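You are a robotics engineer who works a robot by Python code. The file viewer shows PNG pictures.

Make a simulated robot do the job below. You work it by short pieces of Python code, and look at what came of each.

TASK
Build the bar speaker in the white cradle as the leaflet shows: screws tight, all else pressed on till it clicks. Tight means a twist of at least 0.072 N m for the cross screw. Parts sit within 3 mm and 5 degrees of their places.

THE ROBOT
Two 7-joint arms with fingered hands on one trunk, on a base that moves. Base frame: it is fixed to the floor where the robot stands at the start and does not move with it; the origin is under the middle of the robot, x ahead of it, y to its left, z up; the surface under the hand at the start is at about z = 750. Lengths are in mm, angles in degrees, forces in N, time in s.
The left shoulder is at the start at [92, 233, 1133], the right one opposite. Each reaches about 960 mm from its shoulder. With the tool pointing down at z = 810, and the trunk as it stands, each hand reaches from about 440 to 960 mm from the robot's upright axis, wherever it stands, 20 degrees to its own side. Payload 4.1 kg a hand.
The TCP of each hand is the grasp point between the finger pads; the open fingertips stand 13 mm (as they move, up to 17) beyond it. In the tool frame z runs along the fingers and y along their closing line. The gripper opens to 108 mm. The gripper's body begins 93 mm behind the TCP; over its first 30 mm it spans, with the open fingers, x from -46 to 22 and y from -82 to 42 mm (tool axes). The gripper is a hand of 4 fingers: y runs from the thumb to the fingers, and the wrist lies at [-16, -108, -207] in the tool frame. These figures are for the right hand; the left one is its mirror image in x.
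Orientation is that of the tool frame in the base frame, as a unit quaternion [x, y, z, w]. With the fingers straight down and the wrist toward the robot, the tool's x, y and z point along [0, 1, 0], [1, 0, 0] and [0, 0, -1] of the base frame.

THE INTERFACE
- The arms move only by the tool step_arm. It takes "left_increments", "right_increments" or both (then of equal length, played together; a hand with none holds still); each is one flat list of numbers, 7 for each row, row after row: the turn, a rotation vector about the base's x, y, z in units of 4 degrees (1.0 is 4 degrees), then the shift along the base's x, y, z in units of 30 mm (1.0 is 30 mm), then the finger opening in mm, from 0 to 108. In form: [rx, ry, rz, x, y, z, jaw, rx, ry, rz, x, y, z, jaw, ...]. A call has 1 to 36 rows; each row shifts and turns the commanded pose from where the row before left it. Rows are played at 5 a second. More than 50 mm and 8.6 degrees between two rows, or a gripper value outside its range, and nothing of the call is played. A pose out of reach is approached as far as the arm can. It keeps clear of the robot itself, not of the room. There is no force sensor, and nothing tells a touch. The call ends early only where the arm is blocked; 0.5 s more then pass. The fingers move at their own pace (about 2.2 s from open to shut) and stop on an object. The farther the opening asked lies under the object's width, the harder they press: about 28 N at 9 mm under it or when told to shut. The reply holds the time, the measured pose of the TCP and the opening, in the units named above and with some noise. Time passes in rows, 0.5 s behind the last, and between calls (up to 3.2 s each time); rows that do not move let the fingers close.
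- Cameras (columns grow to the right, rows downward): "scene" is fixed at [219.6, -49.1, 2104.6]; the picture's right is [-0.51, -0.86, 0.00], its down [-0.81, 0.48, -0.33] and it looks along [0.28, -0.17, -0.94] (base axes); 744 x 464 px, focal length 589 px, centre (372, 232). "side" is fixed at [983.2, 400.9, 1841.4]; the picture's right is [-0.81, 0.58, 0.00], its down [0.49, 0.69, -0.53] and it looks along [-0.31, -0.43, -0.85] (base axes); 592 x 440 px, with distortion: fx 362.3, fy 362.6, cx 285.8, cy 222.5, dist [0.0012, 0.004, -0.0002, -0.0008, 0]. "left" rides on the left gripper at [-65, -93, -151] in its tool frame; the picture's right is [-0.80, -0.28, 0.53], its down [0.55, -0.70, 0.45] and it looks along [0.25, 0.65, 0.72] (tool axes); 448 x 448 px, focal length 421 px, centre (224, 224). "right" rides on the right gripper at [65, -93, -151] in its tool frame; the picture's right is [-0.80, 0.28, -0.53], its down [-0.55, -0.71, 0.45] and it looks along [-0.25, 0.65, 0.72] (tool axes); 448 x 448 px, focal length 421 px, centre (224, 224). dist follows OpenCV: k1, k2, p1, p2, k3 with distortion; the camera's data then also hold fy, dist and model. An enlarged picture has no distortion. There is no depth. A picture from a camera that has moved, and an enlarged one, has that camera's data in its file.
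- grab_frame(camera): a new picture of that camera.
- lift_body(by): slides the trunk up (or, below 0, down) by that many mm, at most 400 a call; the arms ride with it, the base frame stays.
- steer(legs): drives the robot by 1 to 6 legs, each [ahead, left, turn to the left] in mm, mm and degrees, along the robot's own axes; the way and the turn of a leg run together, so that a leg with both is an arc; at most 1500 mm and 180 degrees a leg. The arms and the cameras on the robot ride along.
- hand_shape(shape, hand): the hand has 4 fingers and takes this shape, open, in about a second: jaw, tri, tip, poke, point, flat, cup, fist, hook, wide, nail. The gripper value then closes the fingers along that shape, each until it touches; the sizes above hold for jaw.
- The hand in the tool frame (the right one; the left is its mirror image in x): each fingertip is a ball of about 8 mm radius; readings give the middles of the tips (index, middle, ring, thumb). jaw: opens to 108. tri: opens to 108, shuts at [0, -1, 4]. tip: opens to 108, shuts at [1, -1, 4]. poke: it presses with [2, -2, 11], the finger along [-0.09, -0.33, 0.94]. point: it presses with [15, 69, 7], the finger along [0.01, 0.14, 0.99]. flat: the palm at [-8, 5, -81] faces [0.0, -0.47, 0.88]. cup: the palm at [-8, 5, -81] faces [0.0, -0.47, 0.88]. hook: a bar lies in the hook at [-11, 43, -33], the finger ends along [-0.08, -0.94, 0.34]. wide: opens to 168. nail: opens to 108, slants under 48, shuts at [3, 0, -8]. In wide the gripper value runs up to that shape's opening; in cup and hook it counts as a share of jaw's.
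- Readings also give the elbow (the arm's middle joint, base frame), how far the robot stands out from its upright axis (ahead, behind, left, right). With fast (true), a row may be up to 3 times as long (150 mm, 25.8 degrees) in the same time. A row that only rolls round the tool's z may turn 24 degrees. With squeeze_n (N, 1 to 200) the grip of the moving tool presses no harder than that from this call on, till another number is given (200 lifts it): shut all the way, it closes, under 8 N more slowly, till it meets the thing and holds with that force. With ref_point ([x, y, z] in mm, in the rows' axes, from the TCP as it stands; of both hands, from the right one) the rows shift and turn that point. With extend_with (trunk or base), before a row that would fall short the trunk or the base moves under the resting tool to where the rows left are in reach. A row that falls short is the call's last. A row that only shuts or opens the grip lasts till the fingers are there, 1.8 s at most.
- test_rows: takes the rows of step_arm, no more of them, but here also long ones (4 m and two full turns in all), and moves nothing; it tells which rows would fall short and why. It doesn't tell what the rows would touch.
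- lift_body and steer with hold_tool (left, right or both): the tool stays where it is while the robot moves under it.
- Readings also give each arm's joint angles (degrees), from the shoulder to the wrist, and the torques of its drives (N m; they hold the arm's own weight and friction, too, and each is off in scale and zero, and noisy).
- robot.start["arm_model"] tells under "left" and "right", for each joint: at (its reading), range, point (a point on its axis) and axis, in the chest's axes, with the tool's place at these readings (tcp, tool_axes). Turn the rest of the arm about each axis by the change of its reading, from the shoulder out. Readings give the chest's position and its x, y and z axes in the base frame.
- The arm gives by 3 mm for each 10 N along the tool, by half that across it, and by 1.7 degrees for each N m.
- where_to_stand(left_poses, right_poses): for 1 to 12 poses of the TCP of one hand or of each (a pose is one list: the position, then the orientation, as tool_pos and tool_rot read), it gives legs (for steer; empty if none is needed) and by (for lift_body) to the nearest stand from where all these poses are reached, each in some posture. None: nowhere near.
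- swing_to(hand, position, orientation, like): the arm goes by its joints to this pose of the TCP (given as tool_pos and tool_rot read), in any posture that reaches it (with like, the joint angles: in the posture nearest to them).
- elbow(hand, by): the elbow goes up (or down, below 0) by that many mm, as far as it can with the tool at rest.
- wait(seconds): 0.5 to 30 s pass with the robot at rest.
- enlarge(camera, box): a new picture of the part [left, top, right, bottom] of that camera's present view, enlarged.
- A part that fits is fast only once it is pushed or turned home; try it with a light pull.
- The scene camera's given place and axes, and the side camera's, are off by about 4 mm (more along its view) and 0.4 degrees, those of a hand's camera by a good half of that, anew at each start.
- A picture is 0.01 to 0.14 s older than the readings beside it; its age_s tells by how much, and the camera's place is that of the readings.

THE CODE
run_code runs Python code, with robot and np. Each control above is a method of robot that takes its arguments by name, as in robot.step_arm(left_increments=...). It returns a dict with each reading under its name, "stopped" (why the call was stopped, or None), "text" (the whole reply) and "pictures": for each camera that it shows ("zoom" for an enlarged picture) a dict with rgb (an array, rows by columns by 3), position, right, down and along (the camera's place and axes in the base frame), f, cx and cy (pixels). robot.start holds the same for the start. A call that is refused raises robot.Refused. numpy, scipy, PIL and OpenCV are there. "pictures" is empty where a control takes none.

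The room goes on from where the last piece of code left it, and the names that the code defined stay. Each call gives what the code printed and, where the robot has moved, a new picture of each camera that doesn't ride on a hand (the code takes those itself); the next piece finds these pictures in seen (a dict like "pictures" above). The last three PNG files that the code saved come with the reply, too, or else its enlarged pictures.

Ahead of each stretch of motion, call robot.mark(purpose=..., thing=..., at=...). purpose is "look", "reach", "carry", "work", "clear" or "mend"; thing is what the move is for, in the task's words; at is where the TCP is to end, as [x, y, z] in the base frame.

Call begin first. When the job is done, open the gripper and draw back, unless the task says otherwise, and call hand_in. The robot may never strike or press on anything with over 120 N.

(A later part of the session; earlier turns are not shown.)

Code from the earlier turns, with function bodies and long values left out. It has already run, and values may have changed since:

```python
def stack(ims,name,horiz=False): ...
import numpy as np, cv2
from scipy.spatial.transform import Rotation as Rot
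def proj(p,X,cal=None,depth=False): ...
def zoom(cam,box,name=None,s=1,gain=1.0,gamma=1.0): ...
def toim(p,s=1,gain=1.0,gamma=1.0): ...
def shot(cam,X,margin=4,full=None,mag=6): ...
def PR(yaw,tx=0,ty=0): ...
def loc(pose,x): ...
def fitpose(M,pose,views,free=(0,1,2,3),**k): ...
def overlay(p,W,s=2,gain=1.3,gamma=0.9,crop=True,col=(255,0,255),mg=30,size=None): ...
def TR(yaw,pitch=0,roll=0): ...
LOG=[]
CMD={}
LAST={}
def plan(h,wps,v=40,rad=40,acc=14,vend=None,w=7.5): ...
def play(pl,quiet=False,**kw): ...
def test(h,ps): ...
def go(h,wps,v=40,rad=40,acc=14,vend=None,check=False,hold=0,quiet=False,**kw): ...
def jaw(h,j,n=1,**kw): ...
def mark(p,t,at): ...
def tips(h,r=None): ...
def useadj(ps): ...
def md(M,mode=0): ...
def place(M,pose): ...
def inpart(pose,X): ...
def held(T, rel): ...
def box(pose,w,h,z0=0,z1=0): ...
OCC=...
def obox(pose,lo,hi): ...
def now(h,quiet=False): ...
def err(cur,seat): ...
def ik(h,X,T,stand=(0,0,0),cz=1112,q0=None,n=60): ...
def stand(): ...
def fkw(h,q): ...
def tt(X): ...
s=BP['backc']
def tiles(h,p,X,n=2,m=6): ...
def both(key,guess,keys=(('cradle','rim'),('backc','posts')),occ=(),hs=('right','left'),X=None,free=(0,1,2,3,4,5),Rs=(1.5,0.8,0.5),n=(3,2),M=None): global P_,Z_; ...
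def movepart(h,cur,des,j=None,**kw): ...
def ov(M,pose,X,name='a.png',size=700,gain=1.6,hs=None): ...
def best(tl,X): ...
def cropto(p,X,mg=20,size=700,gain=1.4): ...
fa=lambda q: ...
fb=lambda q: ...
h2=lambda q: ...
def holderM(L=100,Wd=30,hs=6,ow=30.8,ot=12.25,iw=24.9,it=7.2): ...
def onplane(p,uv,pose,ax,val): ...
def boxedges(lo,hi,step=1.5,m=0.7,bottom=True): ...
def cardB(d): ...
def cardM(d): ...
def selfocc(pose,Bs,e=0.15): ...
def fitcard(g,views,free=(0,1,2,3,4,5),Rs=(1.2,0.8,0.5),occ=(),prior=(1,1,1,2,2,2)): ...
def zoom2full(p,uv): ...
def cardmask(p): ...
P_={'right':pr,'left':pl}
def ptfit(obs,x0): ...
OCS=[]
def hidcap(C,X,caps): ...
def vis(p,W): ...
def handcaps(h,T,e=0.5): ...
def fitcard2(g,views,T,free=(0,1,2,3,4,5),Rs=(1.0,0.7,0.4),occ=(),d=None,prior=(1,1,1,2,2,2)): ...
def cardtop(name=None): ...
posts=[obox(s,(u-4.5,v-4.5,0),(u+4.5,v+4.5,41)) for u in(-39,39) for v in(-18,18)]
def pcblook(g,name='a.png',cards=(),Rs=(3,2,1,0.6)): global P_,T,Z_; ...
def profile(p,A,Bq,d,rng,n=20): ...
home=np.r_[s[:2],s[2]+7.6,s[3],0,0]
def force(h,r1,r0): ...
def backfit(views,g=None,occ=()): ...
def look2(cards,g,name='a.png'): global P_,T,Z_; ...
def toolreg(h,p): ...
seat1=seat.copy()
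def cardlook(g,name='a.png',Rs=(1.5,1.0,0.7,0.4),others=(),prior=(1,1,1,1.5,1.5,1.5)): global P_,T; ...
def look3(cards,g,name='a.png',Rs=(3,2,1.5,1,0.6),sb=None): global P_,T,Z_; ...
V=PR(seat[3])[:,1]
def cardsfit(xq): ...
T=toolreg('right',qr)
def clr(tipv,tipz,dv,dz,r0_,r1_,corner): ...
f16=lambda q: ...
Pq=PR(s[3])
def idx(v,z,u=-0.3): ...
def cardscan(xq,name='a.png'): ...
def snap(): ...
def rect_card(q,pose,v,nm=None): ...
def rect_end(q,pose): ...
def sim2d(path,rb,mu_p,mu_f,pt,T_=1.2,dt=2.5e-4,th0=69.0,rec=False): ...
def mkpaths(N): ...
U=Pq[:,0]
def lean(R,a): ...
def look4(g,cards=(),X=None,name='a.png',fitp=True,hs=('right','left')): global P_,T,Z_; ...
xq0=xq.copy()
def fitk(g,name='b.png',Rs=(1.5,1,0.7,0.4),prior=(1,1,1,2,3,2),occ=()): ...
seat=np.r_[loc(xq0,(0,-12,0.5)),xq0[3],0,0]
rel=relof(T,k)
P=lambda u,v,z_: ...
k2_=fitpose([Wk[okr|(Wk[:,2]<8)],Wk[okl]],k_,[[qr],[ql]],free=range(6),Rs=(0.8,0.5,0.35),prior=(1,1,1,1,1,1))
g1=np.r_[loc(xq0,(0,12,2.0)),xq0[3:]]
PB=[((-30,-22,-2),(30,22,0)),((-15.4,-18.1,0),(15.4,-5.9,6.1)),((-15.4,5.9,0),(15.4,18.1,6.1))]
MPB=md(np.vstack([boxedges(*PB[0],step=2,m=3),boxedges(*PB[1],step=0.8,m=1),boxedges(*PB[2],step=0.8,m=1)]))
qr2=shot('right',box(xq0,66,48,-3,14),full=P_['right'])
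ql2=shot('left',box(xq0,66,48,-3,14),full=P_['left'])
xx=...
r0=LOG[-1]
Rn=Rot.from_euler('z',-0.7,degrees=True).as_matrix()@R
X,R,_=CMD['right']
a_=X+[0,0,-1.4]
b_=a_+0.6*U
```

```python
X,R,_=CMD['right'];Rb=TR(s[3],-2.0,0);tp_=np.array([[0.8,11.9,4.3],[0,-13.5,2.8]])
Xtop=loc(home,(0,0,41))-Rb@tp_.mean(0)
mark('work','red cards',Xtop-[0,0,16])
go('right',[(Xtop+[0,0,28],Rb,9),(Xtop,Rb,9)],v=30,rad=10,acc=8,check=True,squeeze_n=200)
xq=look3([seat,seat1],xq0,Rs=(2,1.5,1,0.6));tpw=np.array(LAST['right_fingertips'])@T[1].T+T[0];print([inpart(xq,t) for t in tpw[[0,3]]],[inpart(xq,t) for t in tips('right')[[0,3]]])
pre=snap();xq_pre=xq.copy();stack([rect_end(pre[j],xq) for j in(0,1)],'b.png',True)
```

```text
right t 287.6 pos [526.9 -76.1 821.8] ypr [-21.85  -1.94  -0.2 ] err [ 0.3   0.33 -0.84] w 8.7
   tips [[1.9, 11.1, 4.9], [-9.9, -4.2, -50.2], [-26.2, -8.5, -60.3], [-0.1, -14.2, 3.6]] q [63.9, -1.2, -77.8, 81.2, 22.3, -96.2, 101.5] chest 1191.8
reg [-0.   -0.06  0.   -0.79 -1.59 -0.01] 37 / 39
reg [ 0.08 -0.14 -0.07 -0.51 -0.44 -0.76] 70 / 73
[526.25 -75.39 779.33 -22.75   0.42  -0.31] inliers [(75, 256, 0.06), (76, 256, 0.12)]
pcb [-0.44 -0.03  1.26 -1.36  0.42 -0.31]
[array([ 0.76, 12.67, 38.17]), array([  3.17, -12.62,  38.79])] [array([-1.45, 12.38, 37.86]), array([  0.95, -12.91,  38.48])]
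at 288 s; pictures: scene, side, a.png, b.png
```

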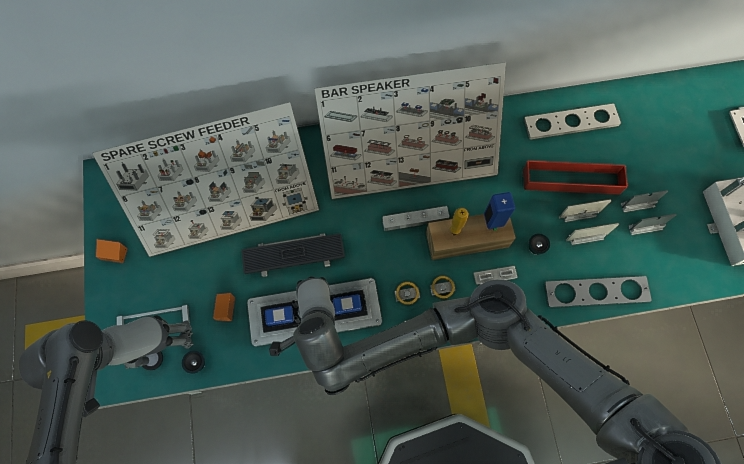

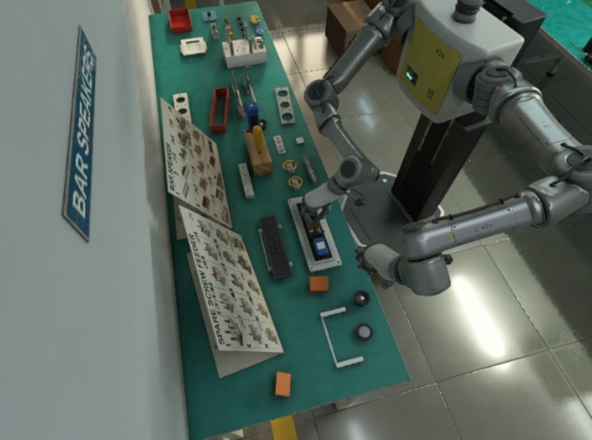

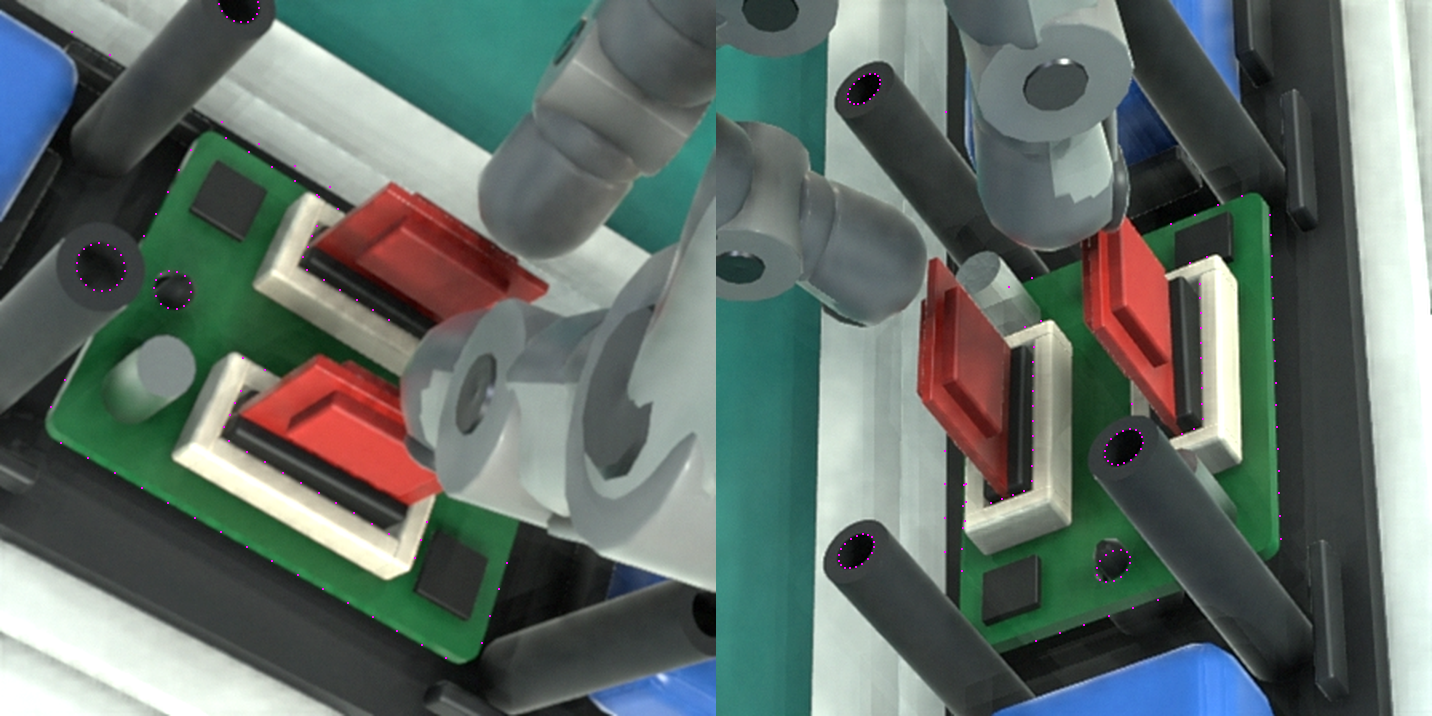

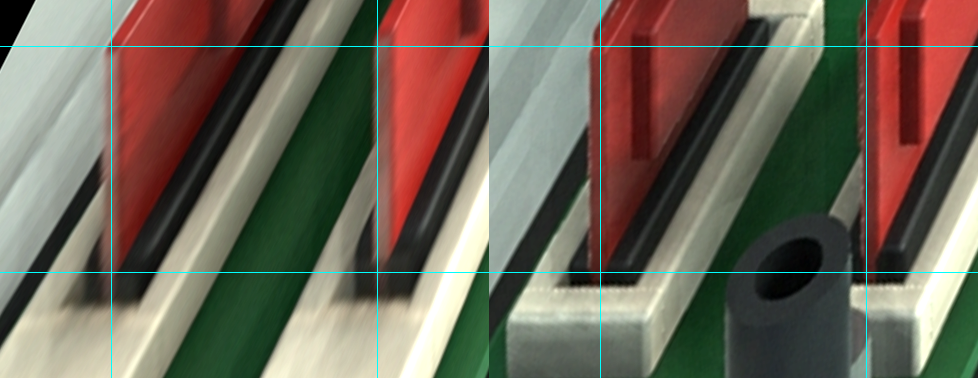

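```python
print(CMD['right'],U,V)
X0=CMD['right'][0].copy();R0=CMD['right'][1]
mark('work','red cards and green PCB',X0-0.8*U-0.6*V+[0,0,-14])
r0=LOG[-1]
go('right',[(X0-0.8*U+[0,0,-3],None,None),(X0-0.8*U-0.6*V+[0,0,-14],None,None)],v=3,hold=1)
print(force('right',LAST,r0))
pr=now('right');pl=now('left');P_={'right':pr,'left':pl};useadj([pr,pl]) if False else None
q=snap();stack([toim(a,1.6,1.8) for a in q],'a.png',True)
```

```text
(array([526.6 , -76.43, 822.64]), array([[ 0.36,  0.93,  0.03],
       [ 0.93, -0.36, -0.01],
       [ 0.  ,  0.03, -1.  ]]), 9.0) [-0.36 -0.93 -0.  ] [ 0.93 -0.36  0.  ]
right t 289.3 pos [525.9 -75.4 815.9] ypr [-21.6   -1.97   0.05] err [-0.43  0.06  7.26] w 7.0
   tips [[1.9, 11.1, 4.9], [-9.9, -4.2, -50.2], [-26.2, -8.5, -60.3], [0.3, -13.6, 2.9]] q [64.6, -1.0, -79.6, 80.4, 23.4, -94.4, 102.8] chest 1192.6
[ -3.73   4.02 -17.48]
now right [526.18 -75.6  815.63] [-21.57  -1.96   0.06] cam-read [ 0.56 -0.4  -0.54] now-cmd [-0.15 -0.13  6.99]
now left [559.9  212.26 965.41] [-90.08  -0.1   -0.12] cam-read [ 0.81  1.53 -0.98] now-cmd [-2.54  1.41 -0.23]
at 289 s; pictures: scene, side, a.png
```

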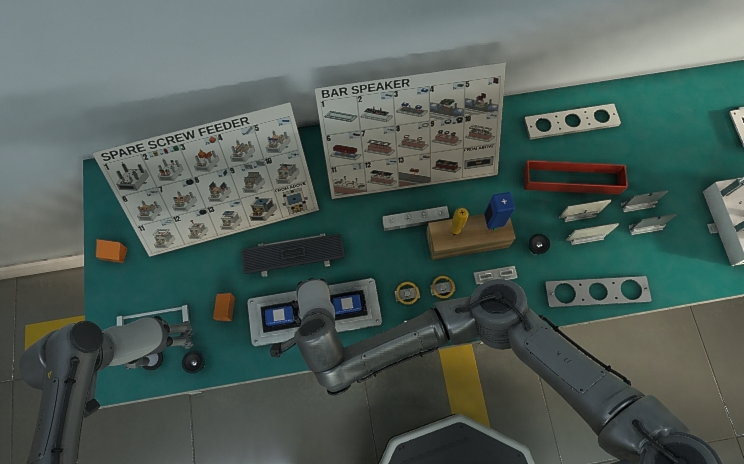

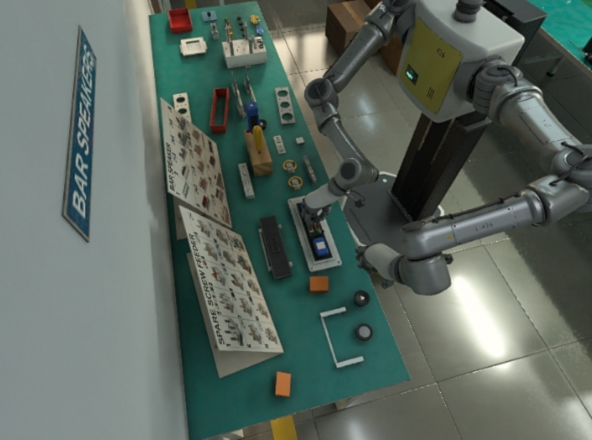

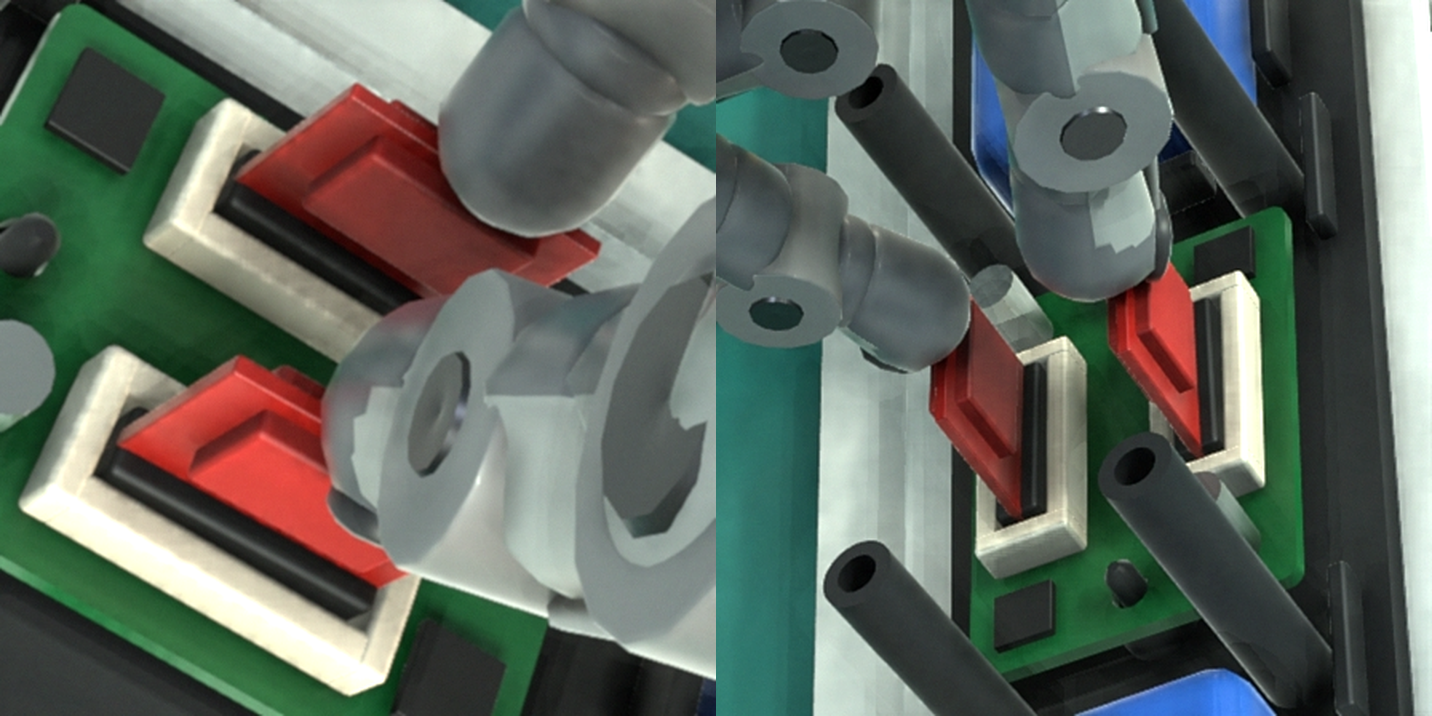

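```python
X1=CMD['right'][0].copy()
go('right',[(X1-0.3*V+[0,0,-4],None,None)],v=3,hold=1)
print(force('right',LAST,r0))
mark('clear','red cards',X0+[0,0,3])
go('right',[(X0-0.8*U+[0,0,3],None,None)],v=6)
xq=look3([seat,seat1],home,Rs=(2,1.5,1,0.6))
snap();cardscan(xq,'b.png')
stack([rect_end(Z_['q'][1],xq),rect_end(pre[1],xq_pre)],'c.png',True)
```

```text
right t 290.2 pos [526.3 -75.6 815.3] ypr [-21.61  -2.04   0.14] err [ 0.25 -0.25 10.66] w 10.8
   tips [[0.7, 11.8, 3.0], [-9.9, -3.8, -49.6], [-26.2, -8.5, -60.3], [0.3, -13.6, 2.9]] q [64.5, -1.1, -79.7, 80.0, 23.1, -94.1, 102.8] chest 1192.1
[ -4.14   5.26 -25.49]
right t 291.3 pos [528.4 -75.8 826.2] ypr [-21.7   -1.97   0.05] err [ 1.51 -0.12  0.56] w 7.2
   tips [[0.5, 12.1, 5.3], [-9.9, -3.8, -49.6], [-26.2, -8.5, -60.3], [0.3, -13.6, 2.9]] q [65.0, -0.8, -78.6, 81.5, 23.5, -95.9, 102.3] chest 1191.2
reg [-0.01 -0.05  0.03 -0.82 -1.81 -0.56] 36 / 38
reg [ 0.11 -0.19 -0.1   0.7  -0.87 -0.85] 70 / 72
[526.32 -75.61 777.97 -22.48   0.45  -0.38] inliers [(68, 256, 0.08), (75, 256, 0.11)]
pcb [-0.26  0.12 -0.1  -1.09  0.45 -0.38]
card 1 best dz 0.6 [97, 151, 193, 232, 254, 240, 204, 174, 164, 145, 120, 122, 113]
card 2 best dz 0.6 [127, 187, 224, 260, 278, 283, 247, 212, 204, 194, 177, 157, 150]
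at 291 s; pictures: scene, side, a.png, b.png, c.png
```

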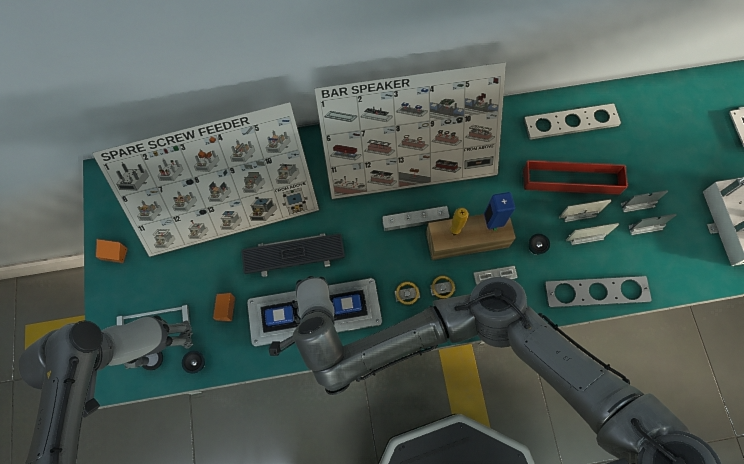

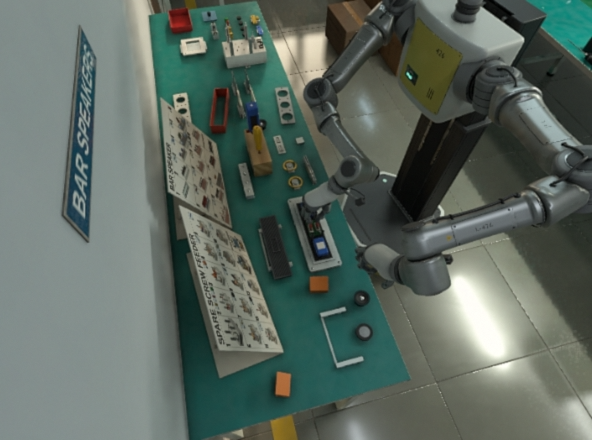

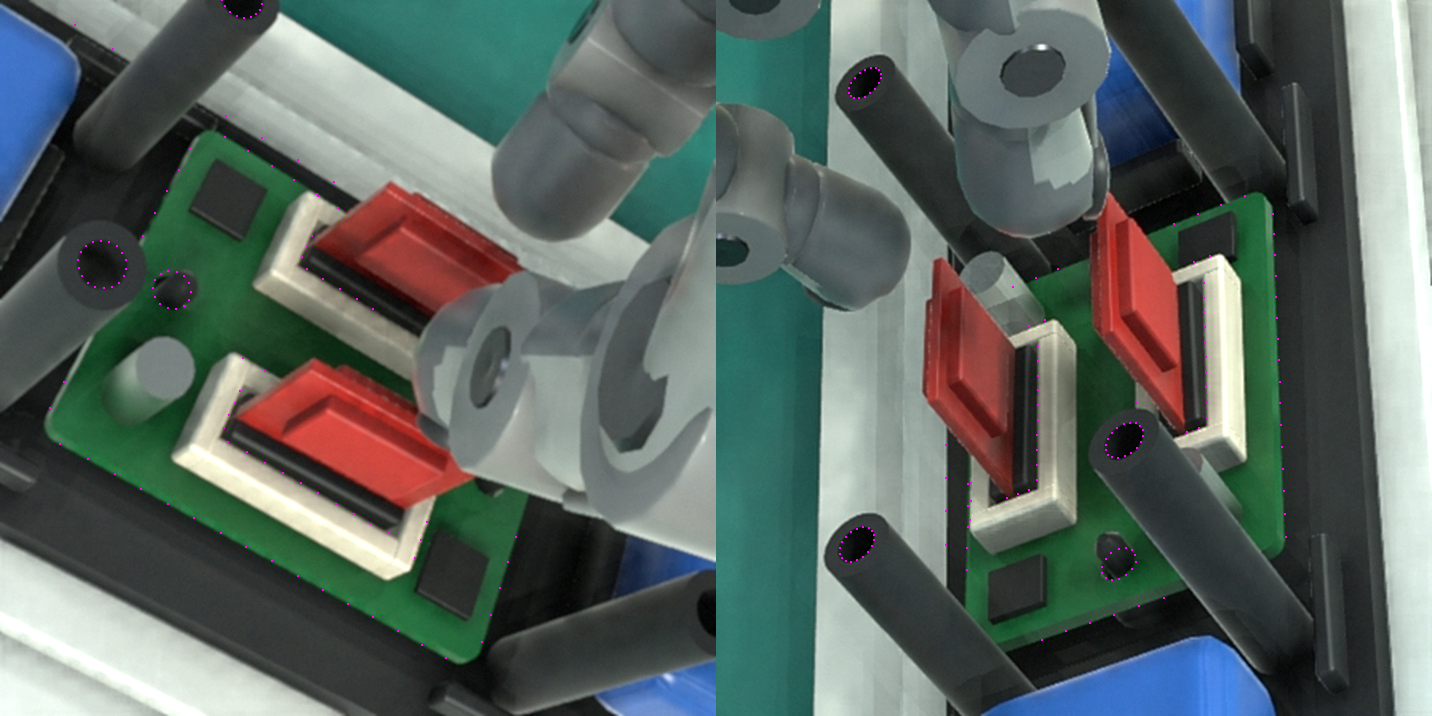

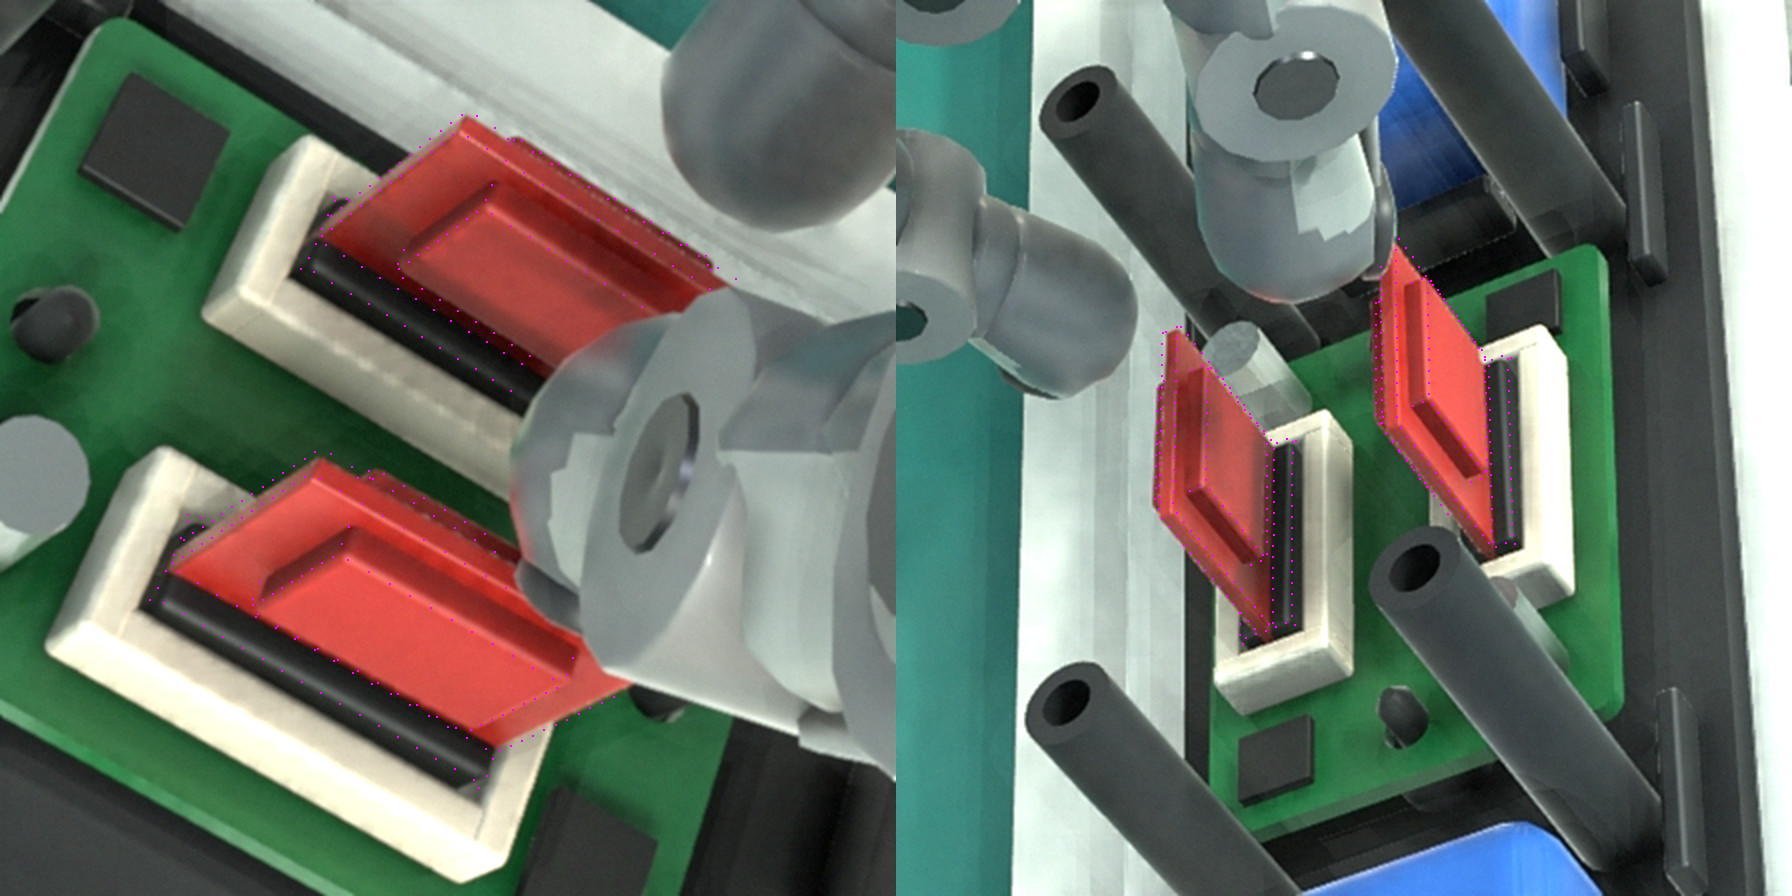

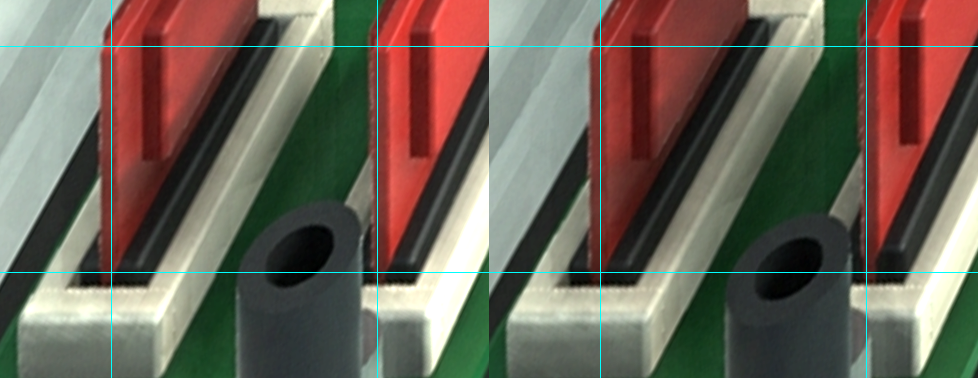

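```python
xq_ok=xq.copy();ok_q=Z_['q']
print(LAST['right_fingertips'])
def endpose(v,ln,zc,pcb=None):
    pcb=xq_ok if pcb is None else pcb
    R=lean(TR(s[3]+90,-2,0),ln);c=loc(pcb,(0,v,zc))
    return c-R@np.array([0.4,-0.7,3.8]),R
Xe,Re=endpose(-12,28,23)
print(Xe,Re)
wps=[(CMD['right'][0]+[0,0,22],None,14),(Xe+[0,0,40],Re,28),(Xe+[0,0,15],Re,28)]
ps=plan('right',wps,v=35,rad=15);print(len(ps),test('right',ps))
```

```text
[[0.5, 12.1, 5.3], [-9.9, -3.8, -49.6], [-26.2, -8.5, -60.3], [0.3, -13.6, 2.9]]
[517.33 -71.07 804.06] [[-0.82  0.38 -0.42]
 [ 0.32  0.92  0.2 ]
 [ 0.47  0.03 -0.88]]
18 every row is in reach
right fingertips at the last pose, as now bent (base frame): [[520.0, -59.0, 815.0], [546.0, -89.0, 858.0], [562.0, -100.0, 858.0], [512.0, -83.0, 815.0]]
at 291 s; pictures: scene, side
```

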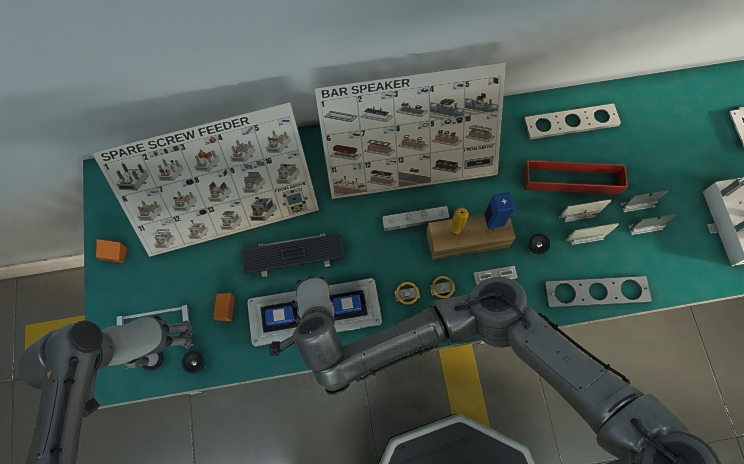

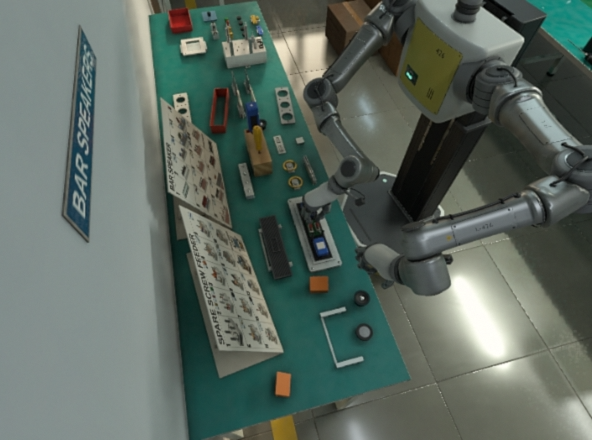

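```python
def segd(A,Bq,P):
    d=Bq-A;t=np.clip((P-A)@d/max(d@d,1e-9),0,1);return np.linalg.norm(P-A-t[:,None]*d,axis=1)
def colm(x,y,z0,z1): return np.c_[np.full(12,x),np.full(12,y),np.linspace(z0,z1,12)]
def sheet(a,b):
    a=np.r_[a,750.];b=np.r_[b,750.];d=(b-a)/np.linalg.norm(b-a);n=np.array([-d[1],d[0],0]);n*=np.sign(n@V)
    return np.array([a+(b-a)*i+(n*70+[0,0,258])*j for i in np.linspace(0,1,20) for j in np.linspace(0,1,12)])
OBS={'yellow':(colm(506.4,-446.2,818,930),16),'blue':(colm(474,-528.4,818,945),26),'leaf1':(sheet((848,199),(742,-207)),2),'leaf2':(sheet((751,-250),(595,-640)),2)}
def armcaps(h,q):
    X,R,pts=fkw(h,q);sx=1 if h=='right' else -1;w=lambda a:X+R@(np.array(a,float)*[sx,1,1])
    W=w([-16,-108,-207]);return [(pts[1],pts[3],70),(pts[3],pts[5],55),(pts[5],W,50),(W,w([-12,-20,-110]),48),(w([65,-93,-151]),w([20,-80,-170]),30),(w([-10,0,-90]),w([-5,0,-20]),45)]
def clear(h,ps,q=None,st=None,obs=None):
    q=np.array(LAST[h+'_joint angles'],float) if q is None else q;st,cz=stand() if st is None else st;o={}
    for i,p in enumerate(ps):
        q,e,mg,el=ik(h,p[0],p[1],st,cz,q0=q,n=12);cs=armcaps(h,q)
        for k,(P,r) in (obs or OBS).items():
            ds=[segd(a,b,P).min()-r-rr for a,b,rr in cs];j=int(np.argmin(ds))
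            if k not in o or ds[j]<o[k][0]:o[k]=(round(ds[j]),j,i)
    print('clear',o,'q',q.round(),'err',round(e,1),'margin',round(mg),'elbow',el.round());return q
print(fkw('right',np.array(LAST['right_joint angles']))[2],LAST['right_elbow'])
q_=clear('right',ps)
Xe1,Re1=endpose(12,-28,23)
ps1=[(Xe+[0,0,25]+(Xe1-Xe)*a,lean(TR(s[3]+90,-2,0),28-56*a),28) for a in np.linspace(0,1,8)]
clear('right',ps1,q_)
```

```text
[[ -57.43 -320.53 1192.  ]
 [ -52.5  -392.96 1204.09]
 [  48.72 -393.44 1149.86]
 [ 285.36 -363.18 1023.75]
 [ 328.05 -263.57 1003.18]
 [ 411.15  -46.94 1031.52]
 [ 443.6   -59.75  989.08]] [284.0, -367.1, 1024.0]
clear {'yellow': (103, 1, 17), 'blue': (125, 0, 7), 'leaf1': (163, 1, 17), 'leaf2': (173, 1, 17)} q [ 68.   7. -62.  59. 103. -61. -21.] err 0.0 margin 30 elbow [ 301. -413. 1056.]
clear {'yellow': (105, 1, 0), 'blue': (123, 0, 7), 'leaf1': (166, 1, 0), 'leaf2': (176, 1, 0)} q [ 63.  15. -81.  94.  25. -51.  17.] err 0.0 margin 38 elbow [ 282. -468. 1030.]
at 291 s; pictures: none, as the robot has not moved
```

```python
mark('reach','red card',Xe)
play({'right':ps})
xq=look3([seat,seat1],xq_ok,Rs=(1.5,1,0.6))
def tipsreg(h='right',pose=None):
    tp=np.array(LAST[h+'_fingertips'])@T[1].T+T[0];return inpart(xq if pose is None else pose,tp)
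print(tipsreg(),tipsreg(pose=home))
```

```text
right t 295.5 pos [517.4 -70.4 819.6] ypr [67.67 -1.77 28.09] err [0.07 0.67 0.54] w 26.3
   tips [[1.2, 20.8, 3.7], [-9.9, -3.8, -49.6], [-26.2, -8.5, -60.3], [-1.2, -21.8, 3.1]] q [68.1, 7.8, -63.2, 60.8, 102.9, -60.0, -20.3] chest 1191.0
reg [ 0.01 -0.03  0.01 -0.41 -2.24  0.17] 50 / 50
reg [ 0.08 -0.19 -0.07  0.63 -0.71 -0.91] 79 / 81
[526.36 -75.56 778.   -22.28  -0.06  -0.13] inliers [(33, 256, 0.04), (67, 256, 0.11)]
pcb [-0.32  0.14 -0.07 -0.89 -0.06 -0.13]
[[-19.81 -12.19  38.12]
 [  6.3   22.62  79.07]
 [ 11.09  42.02  80.69]
 [ 22.75  -9.85  36.03]] [[-20.4  -11.69  38.02]
 [  6.14  22.74  78.99]
 [ 11.23  42.07  80.61]
 [ 22.19 -10.03  36.03]]
at 296 s; pictures: scene, side, a.png
```

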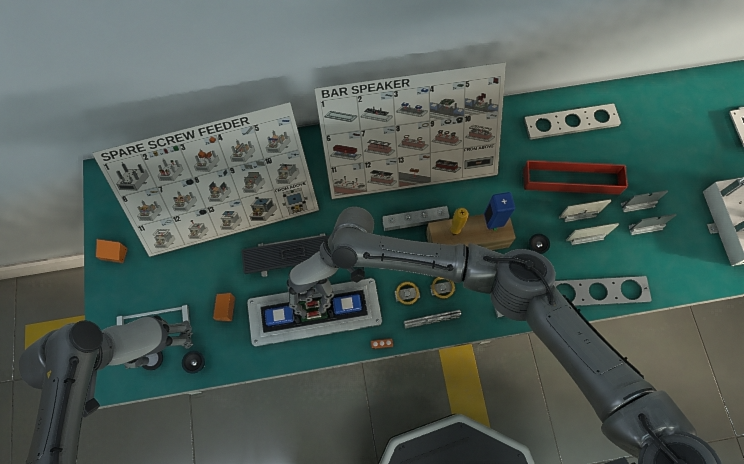

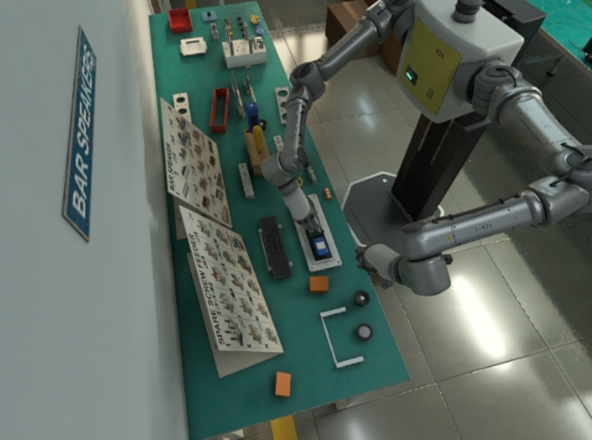

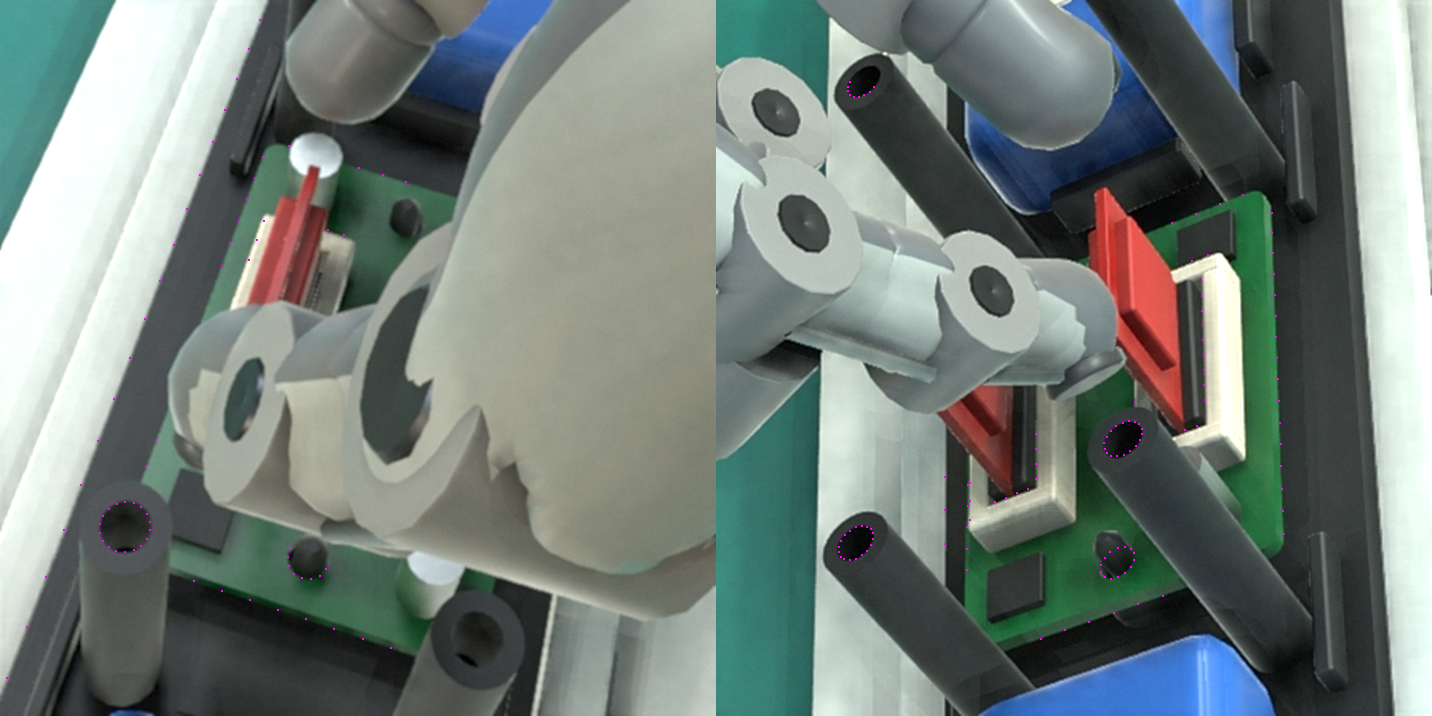

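```python
def nudge(h,d,dyaw=0,pose=None,j=None):
    X,R,J=CMD[h];Q=Rot.from_euler('z',dyaw,degrees=True).as_matrix()
    return X+PR(s[3] if pose is None else pose[3])@np.array(d,float),Q@R,J if j is None else j
a=nudge('right',(-1.2,-0.9,-4),-2);b_=nudge('right',(-1.2,-0.9,-14),-2)
go('right',[a,b_],v=5,rad=2)
xq=look3([seat,seat1],xq_ok,Rs=(1.5,1,0.6));print(tipsreg(pose=xq_ok))
```

```text
right t 296.9 pos [515.6 -70.4 805. ] ypr [65.78 -1.63 28.28] err [-1.33 -0.78 -0.06] w 26.3
   tips [[1.2, 20.8, 3.7], [-9.9, -3.8, -49.6], [-26.2, -8.5, -60.3], [-1.2, -21.8, 3.1]] q [66.8, 7.6, -63.8, 60.8, 101.6, -58.2, -19.1] chest 1191.0
reg [ 0.05 -0.05  0.07 -0.04 -2.76 -0.68] 54 / 56
reg [ 0.11 -0.2  -0.08  0.71 -0.78 -0.86] 76 / 78
[526.38 -75.53 778.14 -22.18   0.54  -0.01] inliers [(29, 256, 0.06), (54, 256, 0.08)]
pcb [-0.35  0.15  0.07 -0.79  0.54 -0.01]
[[-20.01 -12.23  24.31]
 [  7.16  22.24  64.84]
 [ 12.51  41.52  66.24]
 [ 22.6  -11.15  22.14]]
at 297 s; pictures: scene, side, a.png
```

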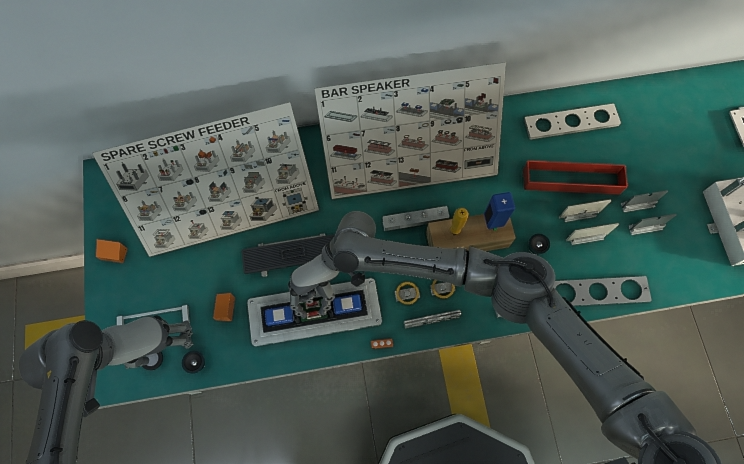

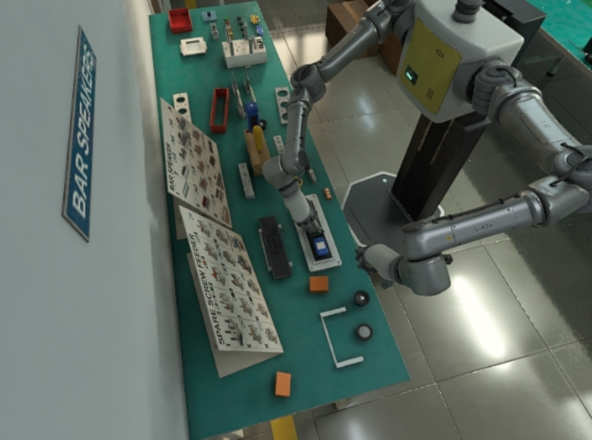

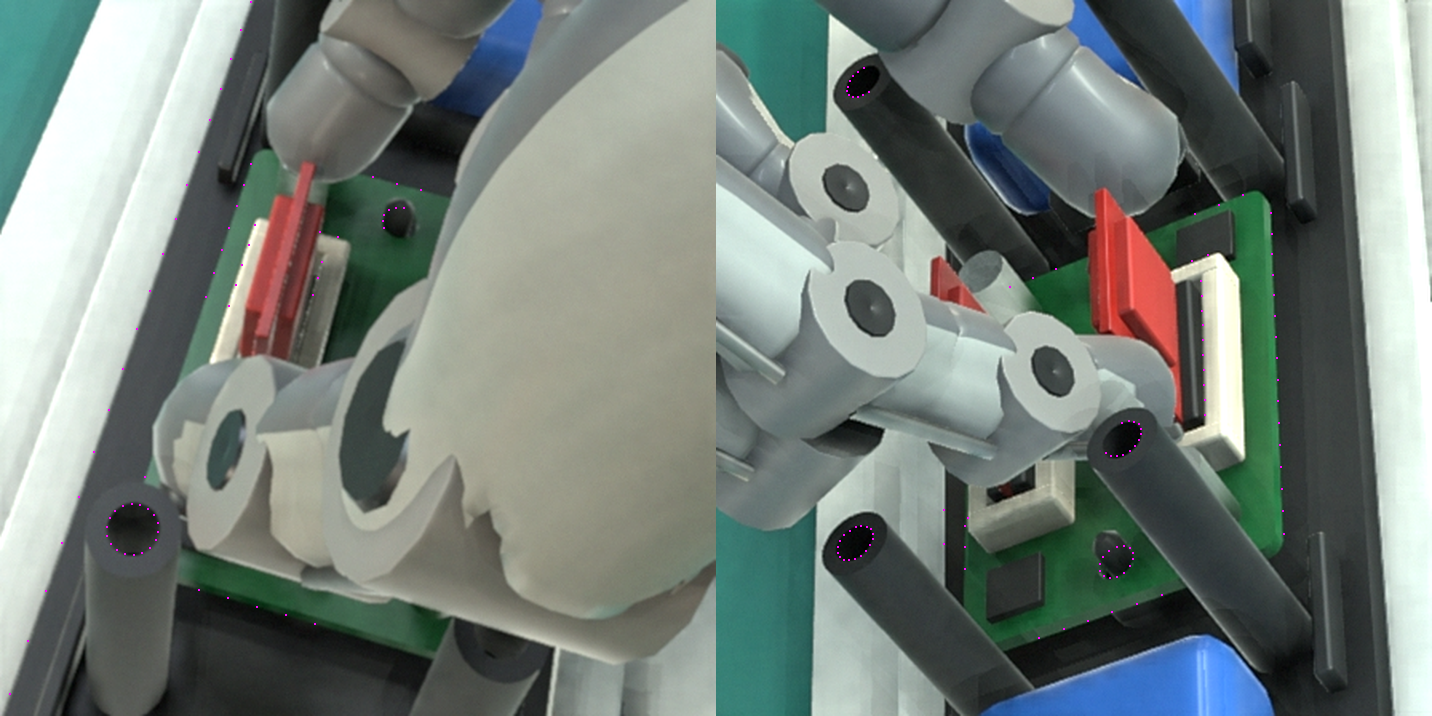

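```python
def flat_ref():
    pl=now('left',True);return shot('left',box(home,90,66,-10,36),full=pl)
def diffpic(a,b,name='b.png',sc=1.8):
    A=cv2.cvtColor(a['rgb'],cv2.COLOR_RGB2GRAY).astype(float);Bq=cv2.cvtColor(b['rgb'],cv2.COLOR_RGB2GRAY).astype(float)
    toim({'rgb':np.dstack([A,Bq,Bq]).astype(np.uint8)},sc,1.8).save(name)
pl=now('left',True);uv=proj(pl,box(home,90,66,-10,36));c_=(uv.min(0)+uv.max(0))/2;w_=(uv.max(0)-uv.min(0)).max()/2;BOXL=[*(c_-w_),*(c_+w_)]
za=zoom('left',BOXL)
mark('work','red card',CMD['right'][0]+[0,0,3])
jaw('right',0,2,squeeze_n=2)
zb=zoom('left',BOXL)
stack([toim(za,1.6,1.8),toim(zb,1.6,1.8)],'a.png',True);diffpic(za,zb)
```

```text
right t 298.0 pos [515.6 -70.3 805. ] ypr [65.78 -1.63 28.28] err [-1.33 -0.68 -0.06] w 21.9
   tips [[0.3, 18.2, 3.4], [-9.9, -3.3, -54.5], [-27.0, -8.2, -63.3], [-1.1, -18.8, 2.9]] q [66.8, 7.6, -63.8, 60.8, 101.6, -58.2, -19.1] chest 1191.0
at 298 s; pictures: scene, side, a.png, b.png
```

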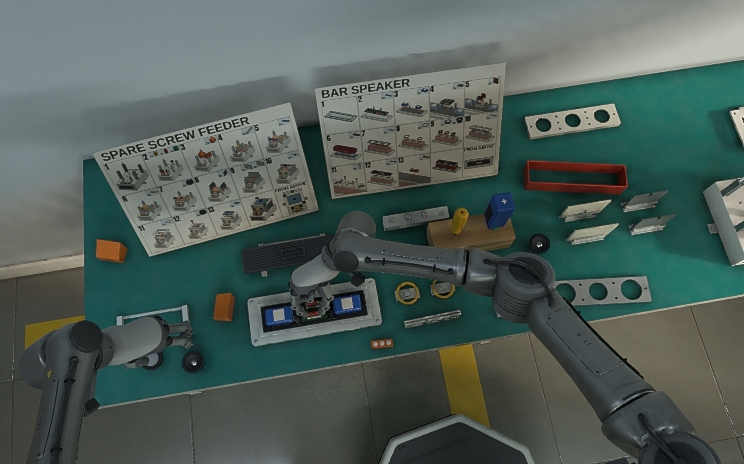

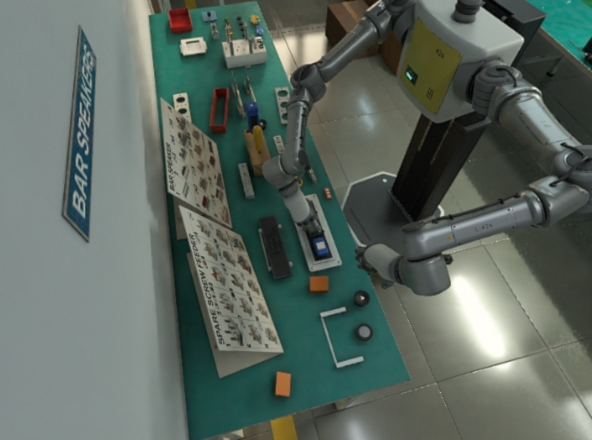

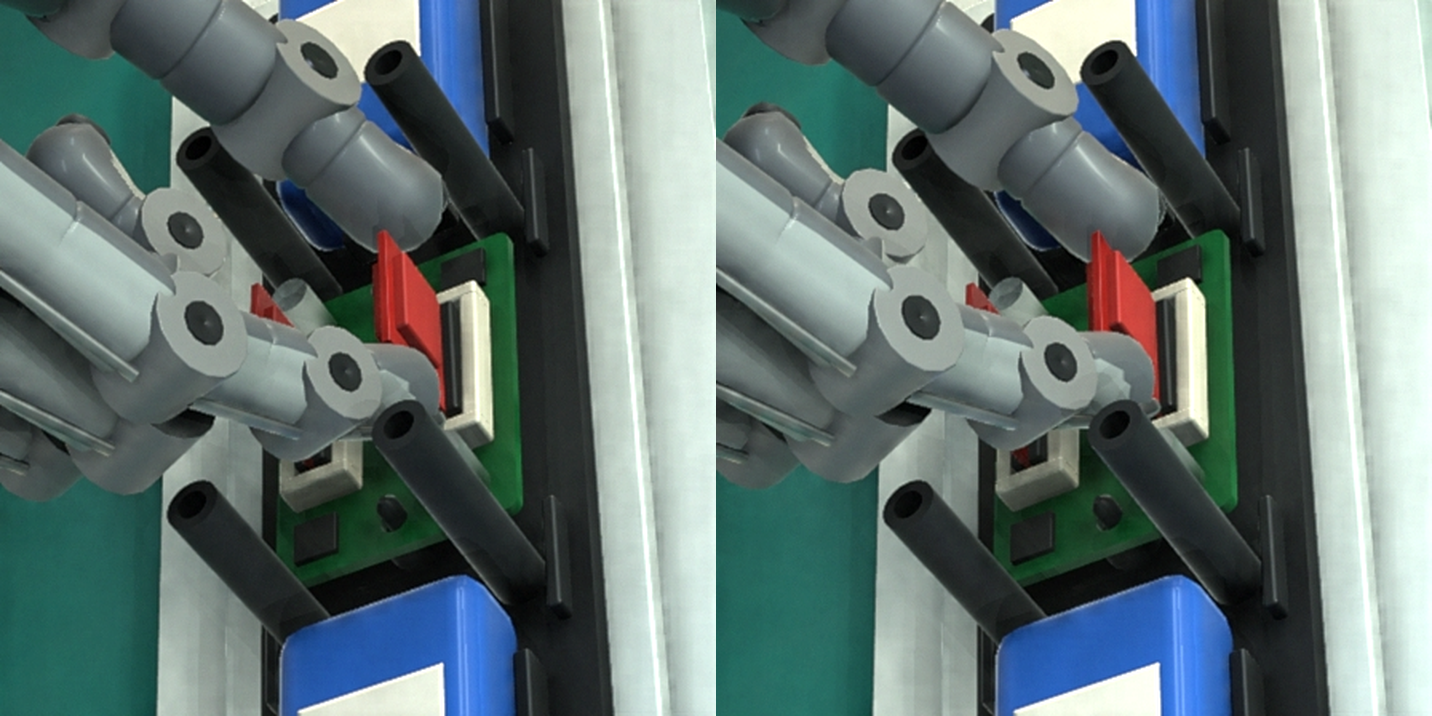

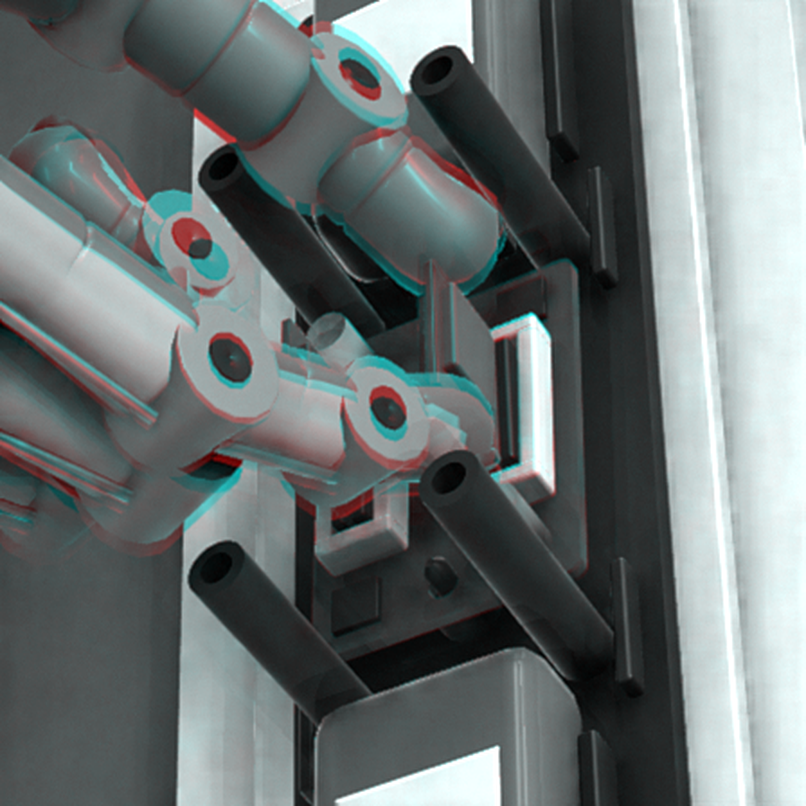

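```python
r0=LOG[-1];Xp=CMD['right'][0].copy()
go('right',[(Xp+[0,0,3.5],None,None)],v=1.5,squeeze_n=2)
print(force('right',LAST,r0))
zc=zoom('left',BOXL)
stack([toim(zb,1.6,1.8),toim(zc,1.6,1.8)],'a.png',True);diffpic(zb,zc)
```

```text
right t 299.0 pos [518.  -70.3 808.7] ypr [65.81 -1.52 28.26] err [ 1.07 -0.68  0.14] w 22.4
   tips [[0.3, 18.2, 3.4], [-10.2, -3.4, -55.6], [-27.0, -8.2, -63.3], [-1.1, -18.8, 2.9]] q [67.0, 7.8, -63.7, 61.4, 101.5, -58.2, -18.5] chest 1192.3
[ 0.2  -0.37  0.3 ]
at 299 s; pictures: scene, side, a.png, b.png
```

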